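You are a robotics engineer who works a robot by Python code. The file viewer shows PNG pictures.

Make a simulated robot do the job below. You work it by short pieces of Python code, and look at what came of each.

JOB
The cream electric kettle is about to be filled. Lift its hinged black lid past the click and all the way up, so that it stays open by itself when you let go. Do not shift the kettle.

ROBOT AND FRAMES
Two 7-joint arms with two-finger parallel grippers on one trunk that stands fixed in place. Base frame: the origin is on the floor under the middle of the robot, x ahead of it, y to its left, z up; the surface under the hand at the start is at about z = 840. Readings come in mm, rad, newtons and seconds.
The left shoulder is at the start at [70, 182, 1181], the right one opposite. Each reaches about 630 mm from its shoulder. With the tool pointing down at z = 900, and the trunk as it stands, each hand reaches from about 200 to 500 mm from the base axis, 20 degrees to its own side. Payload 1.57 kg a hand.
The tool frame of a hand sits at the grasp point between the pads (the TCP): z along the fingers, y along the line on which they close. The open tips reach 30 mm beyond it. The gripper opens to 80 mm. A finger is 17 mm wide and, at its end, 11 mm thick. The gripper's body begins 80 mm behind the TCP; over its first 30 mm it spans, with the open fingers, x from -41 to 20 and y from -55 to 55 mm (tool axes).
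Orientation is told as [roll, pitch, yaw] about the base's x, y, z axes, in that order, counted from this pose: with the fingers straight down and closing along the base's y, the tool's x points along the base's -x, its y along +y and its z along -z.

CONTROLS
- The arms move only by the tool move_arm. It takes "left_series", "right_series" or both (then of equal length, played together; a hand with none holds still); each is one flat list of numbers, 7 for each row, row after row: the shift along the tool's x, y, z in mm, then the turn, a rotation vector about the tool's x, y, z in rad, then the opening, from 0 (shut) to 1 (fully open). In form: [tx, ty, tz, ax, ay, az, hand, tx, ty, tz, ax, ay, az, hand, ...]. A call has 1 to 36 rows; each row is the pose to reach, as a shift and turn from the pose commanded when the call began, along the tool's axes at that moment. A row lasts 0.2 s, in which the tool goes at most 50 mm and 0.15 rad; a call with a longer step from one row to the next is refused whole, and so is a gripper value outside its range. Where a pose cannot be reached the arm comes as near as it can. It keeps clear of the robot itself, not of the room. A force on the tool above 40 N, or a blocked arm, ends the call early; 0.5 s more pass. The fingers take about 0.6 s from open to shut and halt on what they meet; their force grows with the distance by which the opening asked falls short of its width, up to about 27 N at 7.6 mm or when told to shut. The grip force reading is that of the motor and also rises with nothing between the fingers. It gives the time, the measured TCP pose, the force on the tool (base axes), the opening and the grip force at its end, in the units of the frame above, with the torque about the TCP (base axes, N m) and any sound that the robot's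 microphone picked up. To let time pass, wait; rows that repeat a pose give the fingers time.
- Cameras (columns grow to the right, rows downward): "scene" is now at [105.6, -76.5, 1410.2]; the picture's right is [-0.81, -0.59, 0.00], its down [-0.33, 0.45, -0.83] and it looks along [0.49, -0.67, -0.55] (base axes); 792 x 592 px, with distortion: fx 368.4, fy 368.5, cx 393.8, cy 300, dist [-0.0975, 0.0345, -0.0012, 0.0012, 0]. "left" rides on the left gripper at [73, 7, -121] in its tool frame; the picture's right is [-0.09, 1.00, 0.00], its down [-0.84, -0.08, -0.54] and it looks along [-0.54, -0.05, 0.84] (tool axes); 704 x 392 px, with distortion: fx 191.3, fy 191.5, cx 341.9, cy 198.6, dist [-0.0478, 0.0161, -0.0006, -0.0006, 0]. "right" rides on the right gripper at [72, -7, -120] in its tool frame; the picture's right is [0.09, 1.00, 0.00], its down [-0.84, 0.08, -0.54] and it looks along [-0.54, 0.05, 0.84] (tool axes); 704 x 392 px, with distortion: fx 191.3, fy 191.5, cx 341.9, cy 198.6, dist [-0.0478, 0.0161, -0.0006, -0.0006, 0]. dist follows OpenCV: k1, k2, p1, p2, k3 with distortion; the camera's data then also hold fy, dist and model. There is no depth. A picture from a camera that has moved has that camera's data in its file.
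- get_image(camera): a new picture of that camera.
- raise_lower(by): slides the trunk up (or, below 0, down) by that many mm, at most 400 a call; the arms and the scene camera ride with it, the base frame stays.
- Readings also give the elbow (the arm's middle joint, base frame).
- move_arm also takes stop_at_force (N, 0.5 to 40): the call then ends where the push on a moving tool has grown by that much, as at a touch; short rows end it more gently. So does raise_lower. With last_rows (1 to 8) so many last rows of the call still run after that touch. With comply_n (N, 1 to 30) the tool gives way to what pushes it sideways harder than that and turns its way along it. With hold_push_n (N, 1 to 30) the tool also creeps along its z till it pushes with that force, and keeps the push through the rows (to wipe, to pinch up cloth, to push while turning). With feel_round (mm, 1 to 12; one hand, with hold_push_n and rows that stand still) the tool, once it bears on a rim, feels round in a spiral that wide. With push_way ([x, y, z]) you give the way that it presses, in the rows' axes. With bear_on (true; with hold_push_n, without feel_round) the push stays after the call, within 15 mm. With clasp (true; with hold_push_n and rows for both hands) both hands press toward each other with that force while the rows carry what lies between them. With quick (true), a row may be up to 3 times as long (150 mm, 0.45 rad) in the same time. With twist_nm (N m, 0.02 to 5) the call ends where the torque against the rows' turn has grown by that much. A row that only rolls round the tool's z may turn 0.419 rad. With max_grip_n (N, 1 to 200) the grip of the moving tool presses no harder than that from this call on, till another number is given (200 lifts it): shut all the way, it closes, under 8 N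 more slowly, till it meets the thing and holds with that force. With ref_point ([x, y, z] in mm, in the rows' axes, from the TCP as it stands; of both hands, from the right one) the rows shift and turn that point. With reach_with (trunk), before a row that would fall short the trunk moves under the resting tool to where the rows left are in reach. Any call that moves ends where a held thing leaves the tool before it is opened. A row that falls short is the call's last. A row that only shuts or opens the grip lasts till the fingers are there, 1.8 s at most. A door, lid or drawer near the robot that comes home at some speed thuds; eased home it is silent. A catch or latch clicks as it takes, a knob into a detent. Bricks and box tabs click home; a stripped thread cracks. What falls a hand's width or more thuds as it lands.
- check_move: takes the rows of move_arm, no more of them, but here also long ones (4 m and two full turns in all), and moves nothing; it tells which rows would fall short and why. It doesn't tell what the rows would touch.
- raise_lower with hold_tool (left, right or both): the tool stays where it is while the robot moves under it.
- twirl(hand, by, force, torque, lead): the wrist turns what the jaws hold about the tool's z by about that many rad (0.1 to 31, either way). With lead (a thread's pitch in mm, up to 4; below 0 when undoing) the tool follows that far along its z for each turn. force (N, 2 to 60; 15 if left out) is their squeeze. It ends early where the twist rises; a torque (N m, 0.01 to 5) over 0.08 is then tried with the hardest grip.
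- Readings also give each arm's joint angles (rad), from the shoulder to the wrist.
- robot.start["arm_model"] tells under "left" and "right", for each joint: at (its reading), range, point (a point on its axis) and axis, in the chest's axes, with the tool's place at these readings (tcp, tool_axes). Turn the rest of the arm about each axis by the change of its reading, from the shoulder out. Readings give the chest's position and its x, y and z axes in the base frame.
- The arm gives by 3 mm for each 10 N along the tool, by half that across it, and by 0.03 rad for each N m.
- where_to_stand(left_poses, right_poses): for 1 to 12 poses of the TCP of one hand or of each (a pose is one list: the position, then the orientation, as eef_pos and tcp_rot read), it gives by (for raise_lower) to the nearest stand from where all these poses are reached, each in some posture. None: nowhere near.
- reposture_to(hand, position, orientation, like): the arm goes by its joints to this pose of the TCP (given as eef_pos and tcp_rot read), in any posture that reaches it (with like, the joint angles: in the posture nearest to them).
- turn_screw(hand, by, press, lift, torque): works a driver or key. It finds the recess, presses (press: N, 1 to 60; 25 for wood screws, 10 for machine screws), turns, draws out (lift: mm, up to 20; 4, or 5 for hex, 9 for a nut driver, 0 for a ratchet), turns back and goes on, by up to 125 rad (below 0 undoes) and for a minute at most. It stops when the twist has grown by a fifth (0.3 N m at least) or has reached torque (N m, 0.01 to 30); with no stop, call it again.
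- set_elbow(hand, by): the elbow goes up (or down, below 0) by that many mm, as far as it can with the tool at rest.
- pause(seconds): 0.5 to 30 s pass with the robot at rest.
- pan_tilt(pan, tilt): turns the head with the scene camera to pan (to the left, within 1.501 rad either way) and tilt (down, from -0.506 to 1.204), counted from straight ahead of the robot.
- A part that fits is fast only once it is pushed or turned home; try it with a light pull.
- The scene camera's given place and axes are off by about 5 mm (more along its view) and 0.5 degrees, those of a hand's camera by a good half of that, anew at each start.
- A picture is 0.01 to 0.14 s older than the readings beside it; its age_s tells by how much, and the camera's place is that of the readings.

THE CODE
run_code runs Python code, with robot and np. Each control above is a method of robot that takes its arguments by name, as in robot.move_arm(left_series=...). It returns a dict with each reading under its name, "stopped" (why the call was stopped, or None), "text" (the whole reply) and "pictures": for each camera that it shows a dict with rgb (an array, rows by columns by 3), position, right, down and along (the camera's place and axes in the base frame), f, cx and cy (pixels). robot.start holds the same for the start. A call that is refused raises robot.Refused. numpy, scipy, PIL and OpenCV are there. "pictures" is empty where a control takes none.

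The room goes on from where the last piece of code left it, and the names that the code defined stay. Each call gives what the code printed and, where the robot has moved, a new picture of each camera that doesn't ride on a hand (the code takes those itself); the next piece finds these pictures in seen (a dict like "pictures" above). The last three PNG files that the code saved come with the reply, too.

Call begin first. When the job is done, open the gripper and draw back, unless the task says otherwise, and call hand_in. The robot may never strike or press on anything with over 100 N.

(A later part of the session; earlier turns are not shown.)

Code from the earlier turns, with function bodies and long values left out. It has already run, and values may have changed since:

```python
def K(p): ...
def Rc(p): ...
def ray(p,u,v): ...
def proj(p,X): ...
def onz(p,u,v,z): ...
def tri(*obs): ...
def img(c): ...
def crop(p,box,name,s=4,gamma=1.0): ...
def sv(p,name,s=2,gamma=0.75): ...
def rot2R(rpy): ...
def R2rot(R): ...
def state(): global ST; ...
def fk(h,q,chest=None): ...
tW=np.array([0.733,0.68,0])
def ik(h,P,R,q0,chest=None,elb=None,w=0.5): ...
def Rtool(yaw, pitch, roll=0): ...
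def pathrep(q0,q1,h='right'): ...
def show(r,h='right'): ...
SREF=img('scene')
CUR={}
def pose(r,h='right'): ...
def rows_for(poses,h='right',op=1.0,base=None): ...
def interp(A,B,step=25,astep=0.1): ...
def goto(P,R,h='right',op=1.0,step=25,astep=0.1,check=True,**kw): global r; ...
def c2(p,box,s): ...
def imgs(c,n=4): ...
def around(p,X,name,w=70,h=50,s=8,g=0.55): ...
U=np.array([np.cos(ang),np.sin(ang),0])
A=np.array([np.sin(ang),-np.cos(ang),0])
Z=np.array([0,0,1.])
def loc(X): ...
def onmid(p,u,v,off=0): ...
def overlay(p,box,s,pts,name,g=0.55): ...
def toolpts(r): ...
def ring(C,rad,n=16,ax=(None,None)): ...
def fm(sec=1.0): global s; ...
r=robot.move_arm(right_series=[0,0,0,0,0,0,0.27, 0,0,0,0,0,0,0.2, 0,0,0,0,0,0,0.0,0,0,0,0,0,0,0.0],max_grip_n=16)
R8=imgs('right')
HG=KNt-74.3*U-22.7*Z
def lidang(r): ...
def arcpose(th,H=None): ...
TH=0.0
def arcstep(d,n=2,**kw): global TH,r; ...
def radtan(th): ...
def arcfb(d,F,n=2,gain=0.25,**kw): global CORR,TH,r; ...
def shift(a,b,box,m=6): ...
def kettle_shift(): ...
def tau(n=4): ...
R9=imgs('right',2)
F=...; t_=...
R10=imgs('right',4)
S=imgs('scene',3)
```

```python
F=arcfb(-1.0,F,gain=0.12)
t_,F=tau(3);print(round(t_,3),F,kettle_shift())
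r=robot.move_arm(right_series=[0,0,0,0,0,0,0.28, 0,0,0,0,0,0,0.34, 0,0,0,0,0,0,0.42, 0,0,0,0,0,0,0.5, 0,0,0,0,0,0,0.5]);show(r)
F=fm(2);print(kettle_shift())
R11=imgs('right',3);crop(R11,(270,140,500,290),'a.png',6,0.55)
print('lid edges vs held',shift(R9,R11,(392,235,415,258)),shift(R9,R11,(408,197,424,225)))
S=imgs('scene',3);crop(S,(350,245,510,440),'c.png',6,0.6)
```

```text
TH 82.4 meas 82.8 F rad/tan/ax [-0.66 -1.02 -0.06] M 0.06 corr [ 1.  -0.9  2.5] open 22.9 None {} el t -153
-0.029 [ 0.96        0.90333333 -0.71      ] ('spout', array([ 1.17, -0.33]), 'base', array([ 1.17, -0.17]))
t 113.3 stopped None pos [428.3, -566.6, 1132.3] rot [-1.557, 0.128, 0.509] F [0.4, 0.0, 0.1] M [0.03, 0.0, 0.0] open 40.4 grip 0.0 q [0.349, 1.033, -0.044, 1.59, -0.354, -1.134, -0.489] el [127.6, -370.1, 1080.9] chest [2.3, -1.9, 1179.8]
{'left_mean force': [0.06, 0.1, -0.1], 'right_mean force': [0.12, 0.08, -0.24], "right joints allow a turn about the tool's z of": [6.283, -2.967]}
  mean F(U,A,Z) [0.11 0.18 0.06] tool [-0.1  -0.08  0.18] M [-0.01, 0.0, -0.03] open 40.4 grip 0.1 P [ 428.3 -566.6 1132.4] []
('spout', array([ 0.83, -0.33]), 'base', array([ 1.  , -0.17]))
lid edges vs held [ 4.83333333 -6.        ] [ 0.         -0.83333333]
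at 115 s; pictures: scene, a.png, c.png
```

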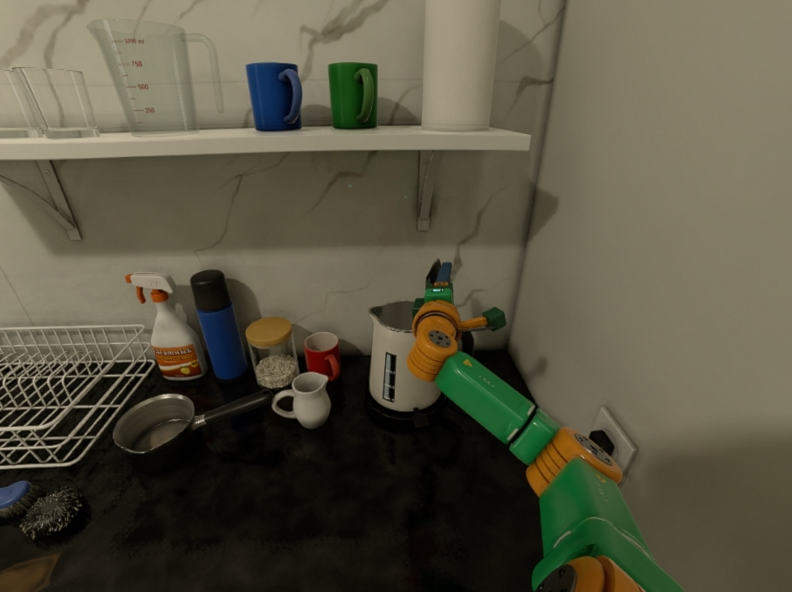

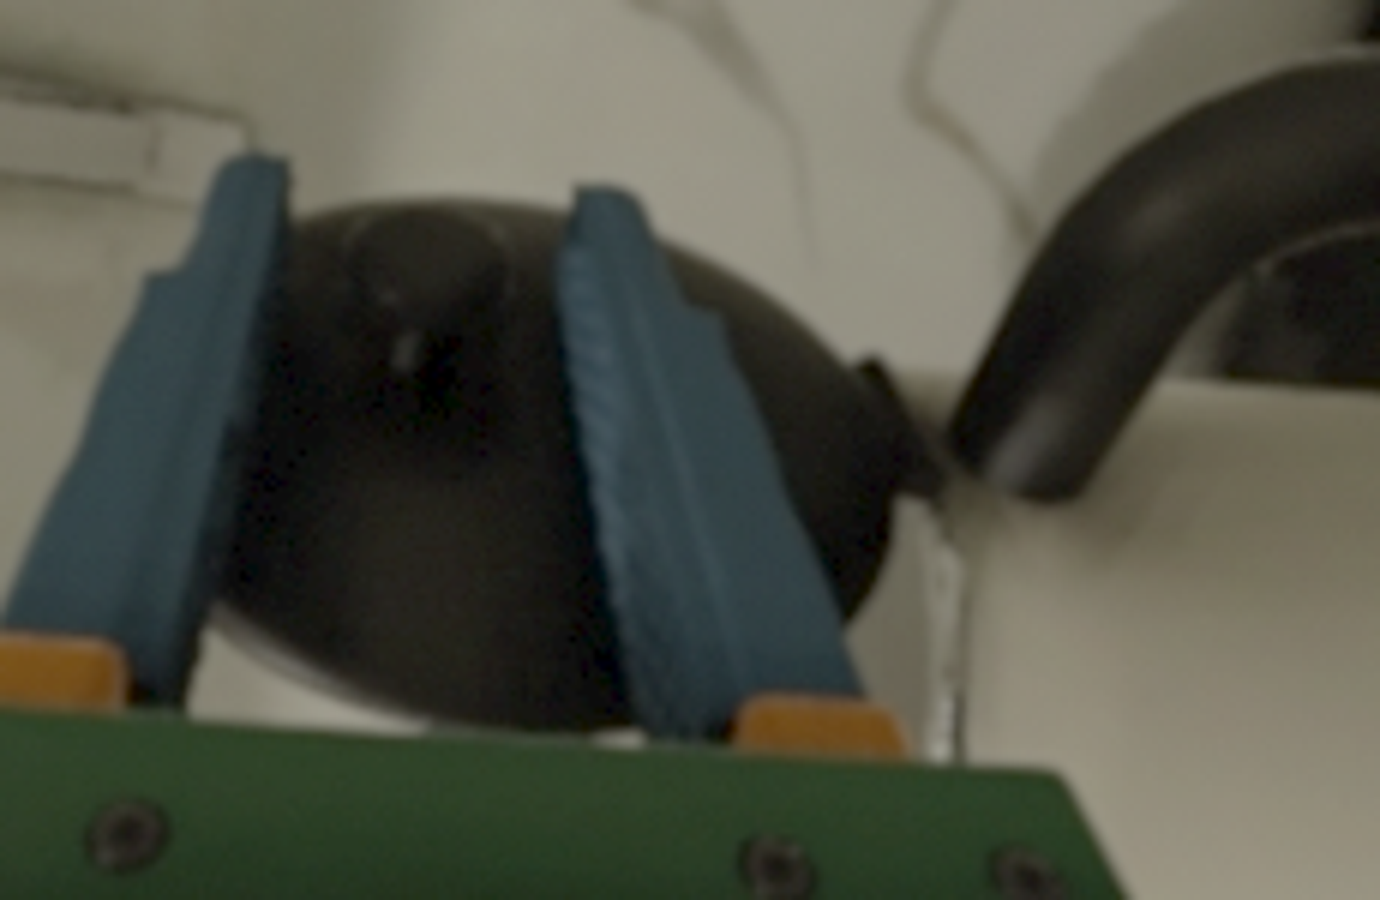

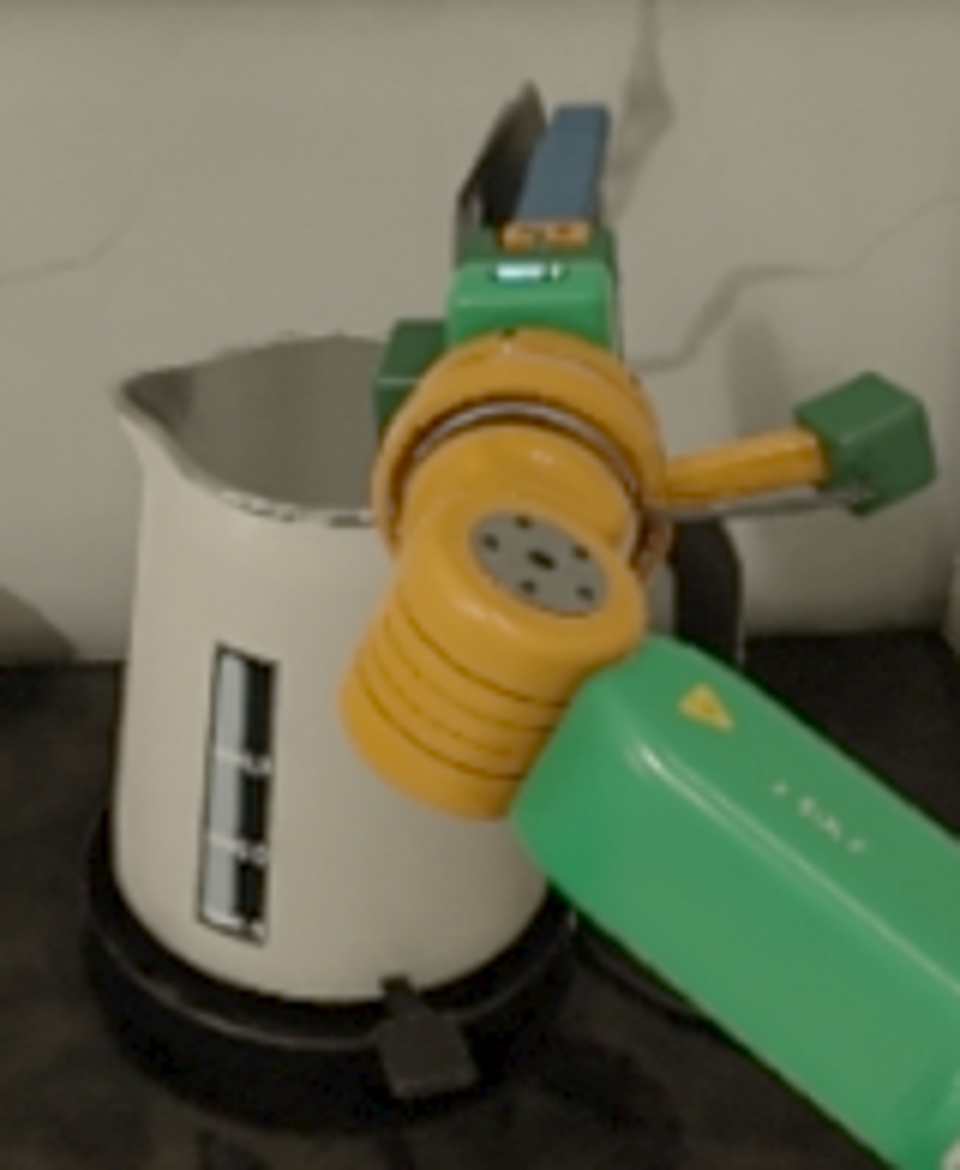

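```python
P,R=CUR['right']
goto(P-A*55+R[:,0]*4+Z*2,R,op=0.5,step=8,stop_at_force=3)
P,R=CUR['right']
goto(P-A*45+U*25+Z*10,R,op=1.0,step=15)
goto([500,-380,1150],Rtool(-68,8,20),op=1.0,step=20)
print('elbow t',np.array(r['right_elbow'])@tW)
R12=imgs('right',3);around(R12,HG+Z*20+U*20,'a.png',90,70,6)
```

```text
t 117.9 stopped None pos [402.1, -518.3, 1134.4] rot [-1.557, 0.128, 0.509] F [-0.9, -0.1, 0.5] M [0.0, 0.0, -0.01] open 40.4 grip 0.0 q [0.147, 1.037, 0.056, 1.929, -0.36, -1.381, -0.503] el [103.2, -371.8, 1073.9] chest [2.1, -1.7, 1179.8]
{"right joints allow a turn about the tool's z of": [6.283, -2.967]}
t 119.3 stopped None pos [405.6, -468.9, 1142.5] rot [-1.554, 0.126, 0.511] F [-0.6, 0.0, 0.4] M [0.01, 0.05, 0.06] open 80.2 grip 0.0 q [0.316, 0.946, -0.117, 2.063, -0.443, -1.588, -0.6] el [133.8, -357.7, 1061.8] chest [2.3, -1.5, 1179.8]
{"right joints allow a turn about the tool's z of": [4.363, -2.793]}
t 122.0 stopped None pos [497.0, -377.6, 1152.3] rot [-1.203, 1.202, 0.732] F [-1.3, 0.3, 0.7] M [0.0, 0.01, 0.01] open 80.2 grip 0.0 q [1.098, 0.529, -0.777, 1.436, -0.504, -1.841, -1.635] el [253.7, -279.2, 1106.6] chest [3.9, -1.6, 1180.9]
{"right joints allow a turn about the tool's z of": [5.061, -2.269]}
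elbow t -3.8939000000000137
a.png (321, 84, 501, 224) 6
at 122 s; pictures: scene, a.png
```

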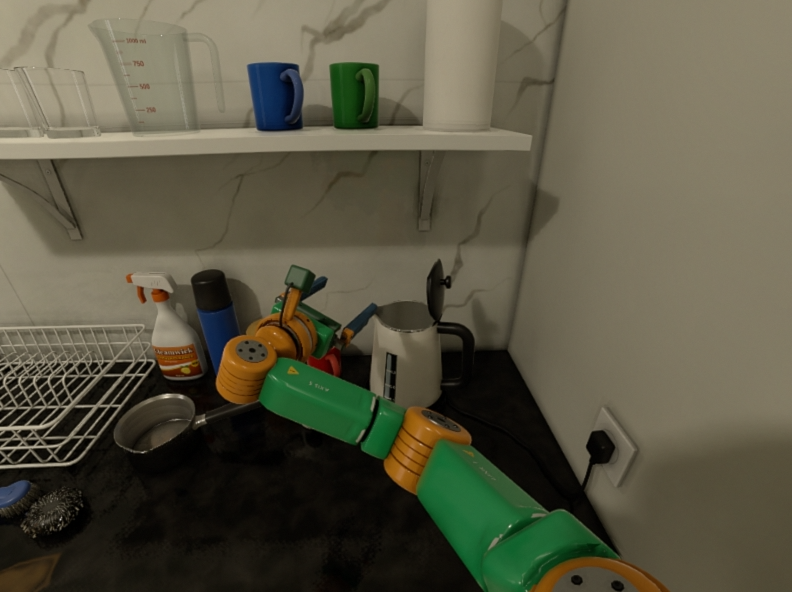

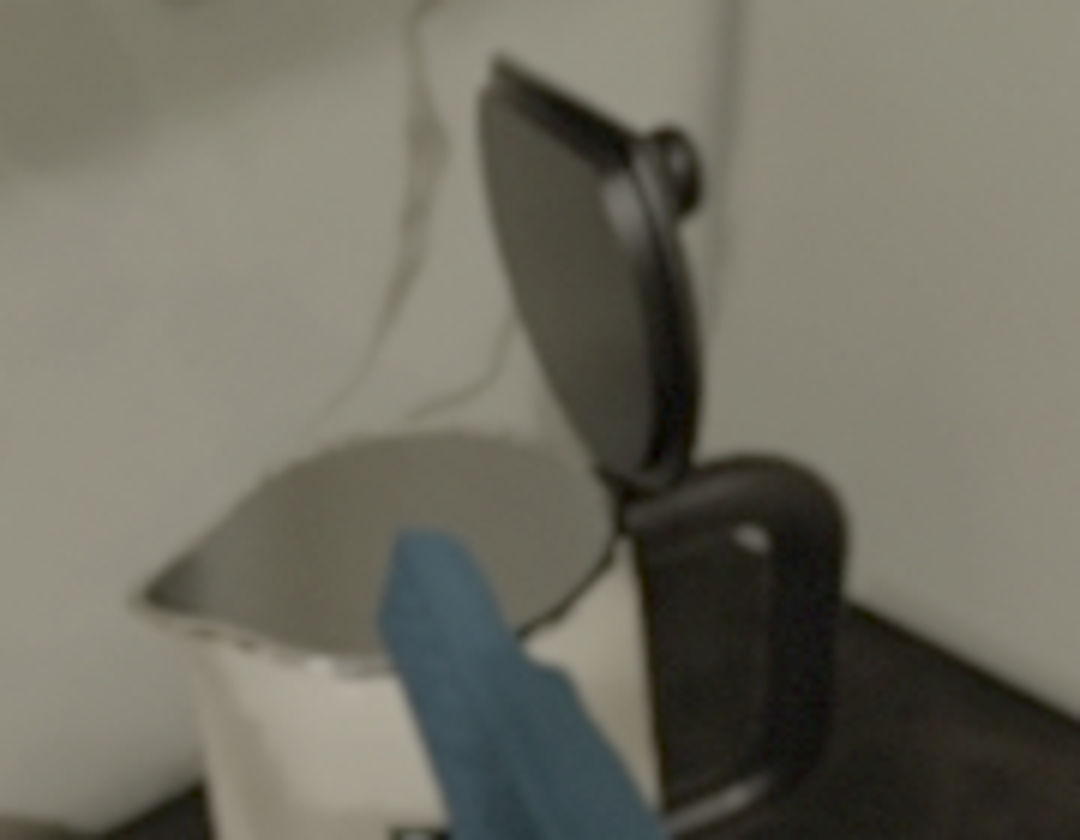

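```python
goto([490,-290,1250],Rtool(-50,5,10),op=1.0,step=20)
Sa=imgs('scene',2)
r=robot.pause(seconds=10);print([k for k in r if k not in robot.start])
Sb=imgs('scene',3)
print('lid drift px',shift(Sa,Sb,(422,255,456,315)),'kettle',kettle_shift())
print('handle',shift(SREF,Sb,(442,318,478,352))-shift(SREF,Sb,(455,240,500,305)))
crop(Sb,(340,245,500,440),'a.png',6,0.6);crop(SREF,(340,245,500,440),'b.png',6,0.6)
```

```text
t 124.4 stopped None pos [494.0, -291.4, 1247.7] rot [-1.097, 1.373, 1.164] F [-0.4, -0.6, 0.2] M [0.0, 0.01, -0.03] open 80.2 grip 0.0 q [1.319, 0.475, -0.81, 1.758, -0.356, -1.977, -2.084] el [268.3, -268.6, 1144.9] chest [3.6, -1.4, 1180.9]
{"right joints allow a turn about the tool's z of": [5.411, -1.047]}
['left_mean force', 'right_mean force']
lid drift px [0. 0.] kettle ('spout', array([ 1.17, -0.67]), 'base', array([ 0.33, -4.  ]))
handle [-1.33333333  6.        ]
at 134 s; pictures: scene, a.png, b.png
```

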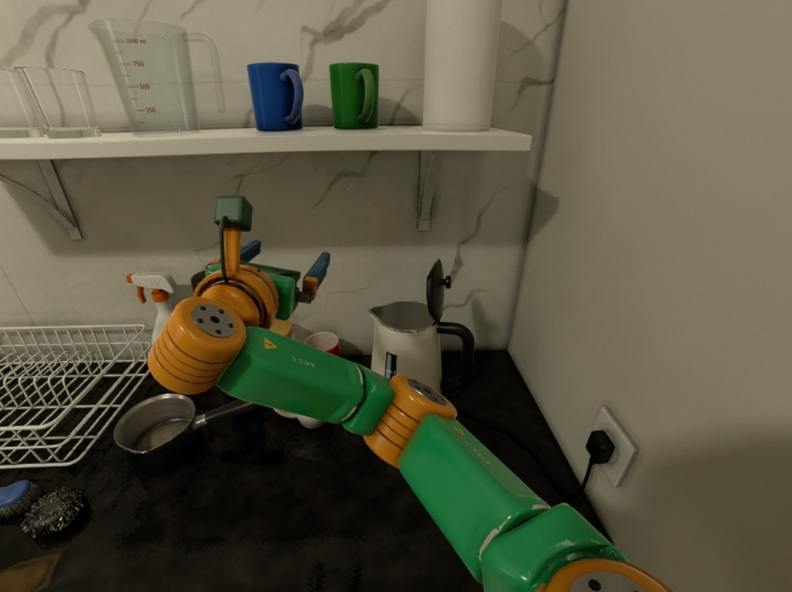

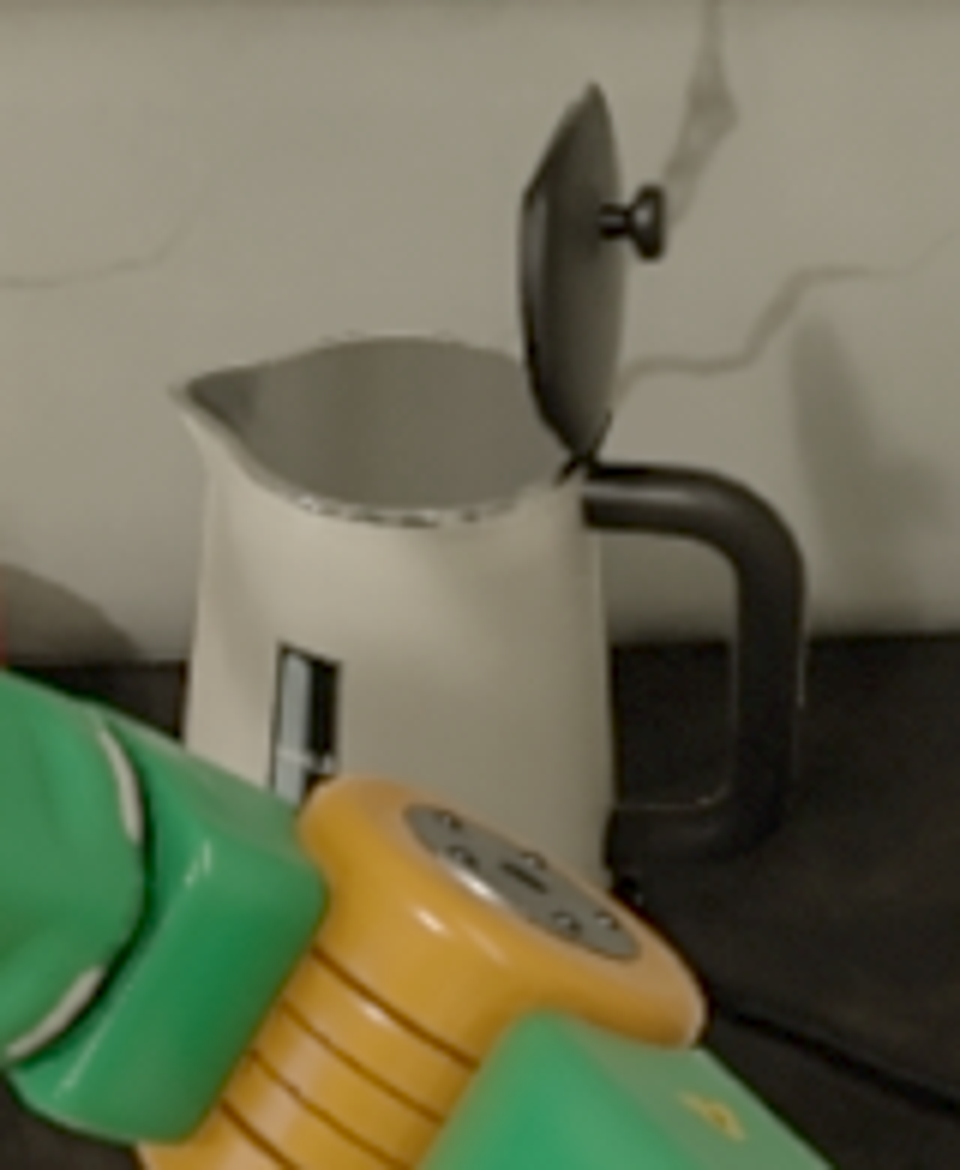

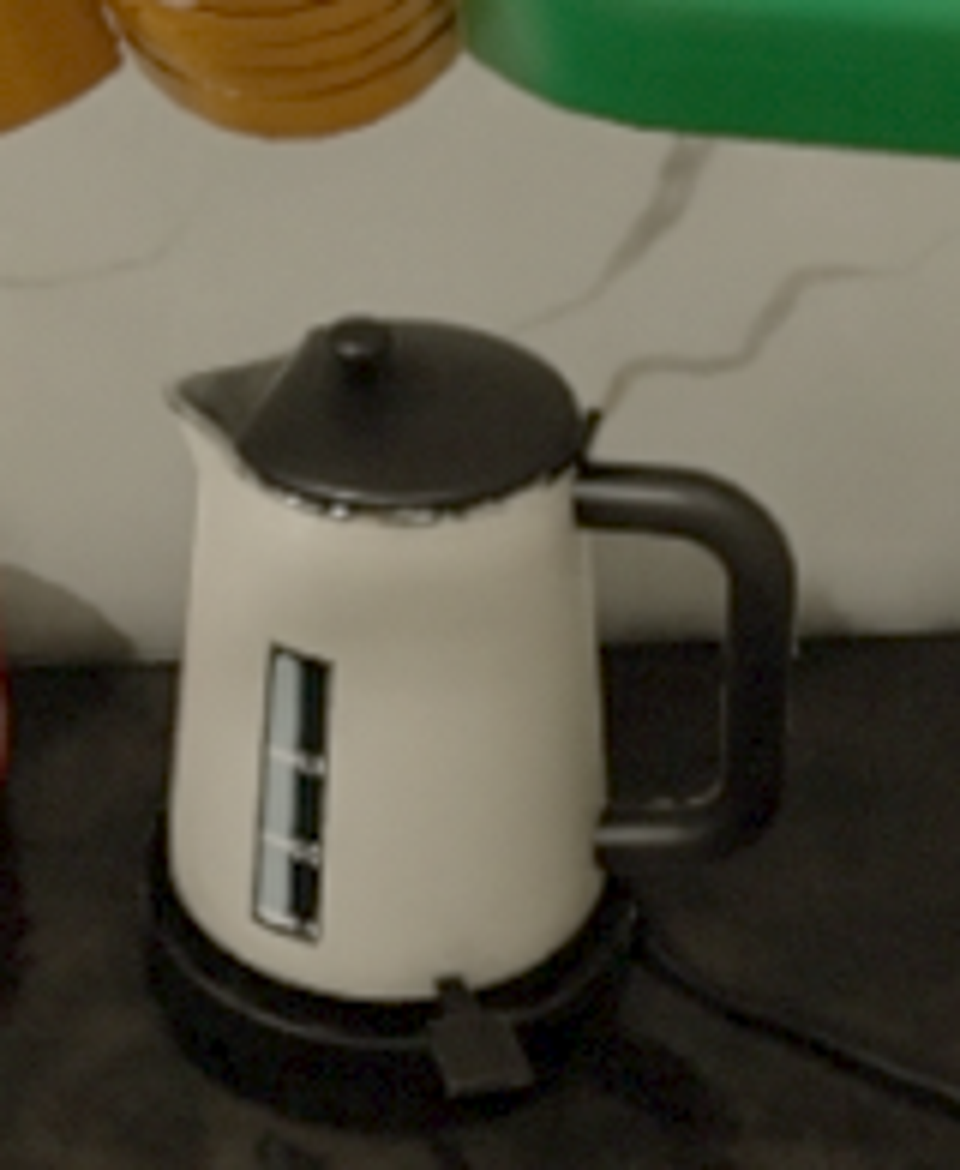

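Request:
hand_in()

```text
Handed in.
```

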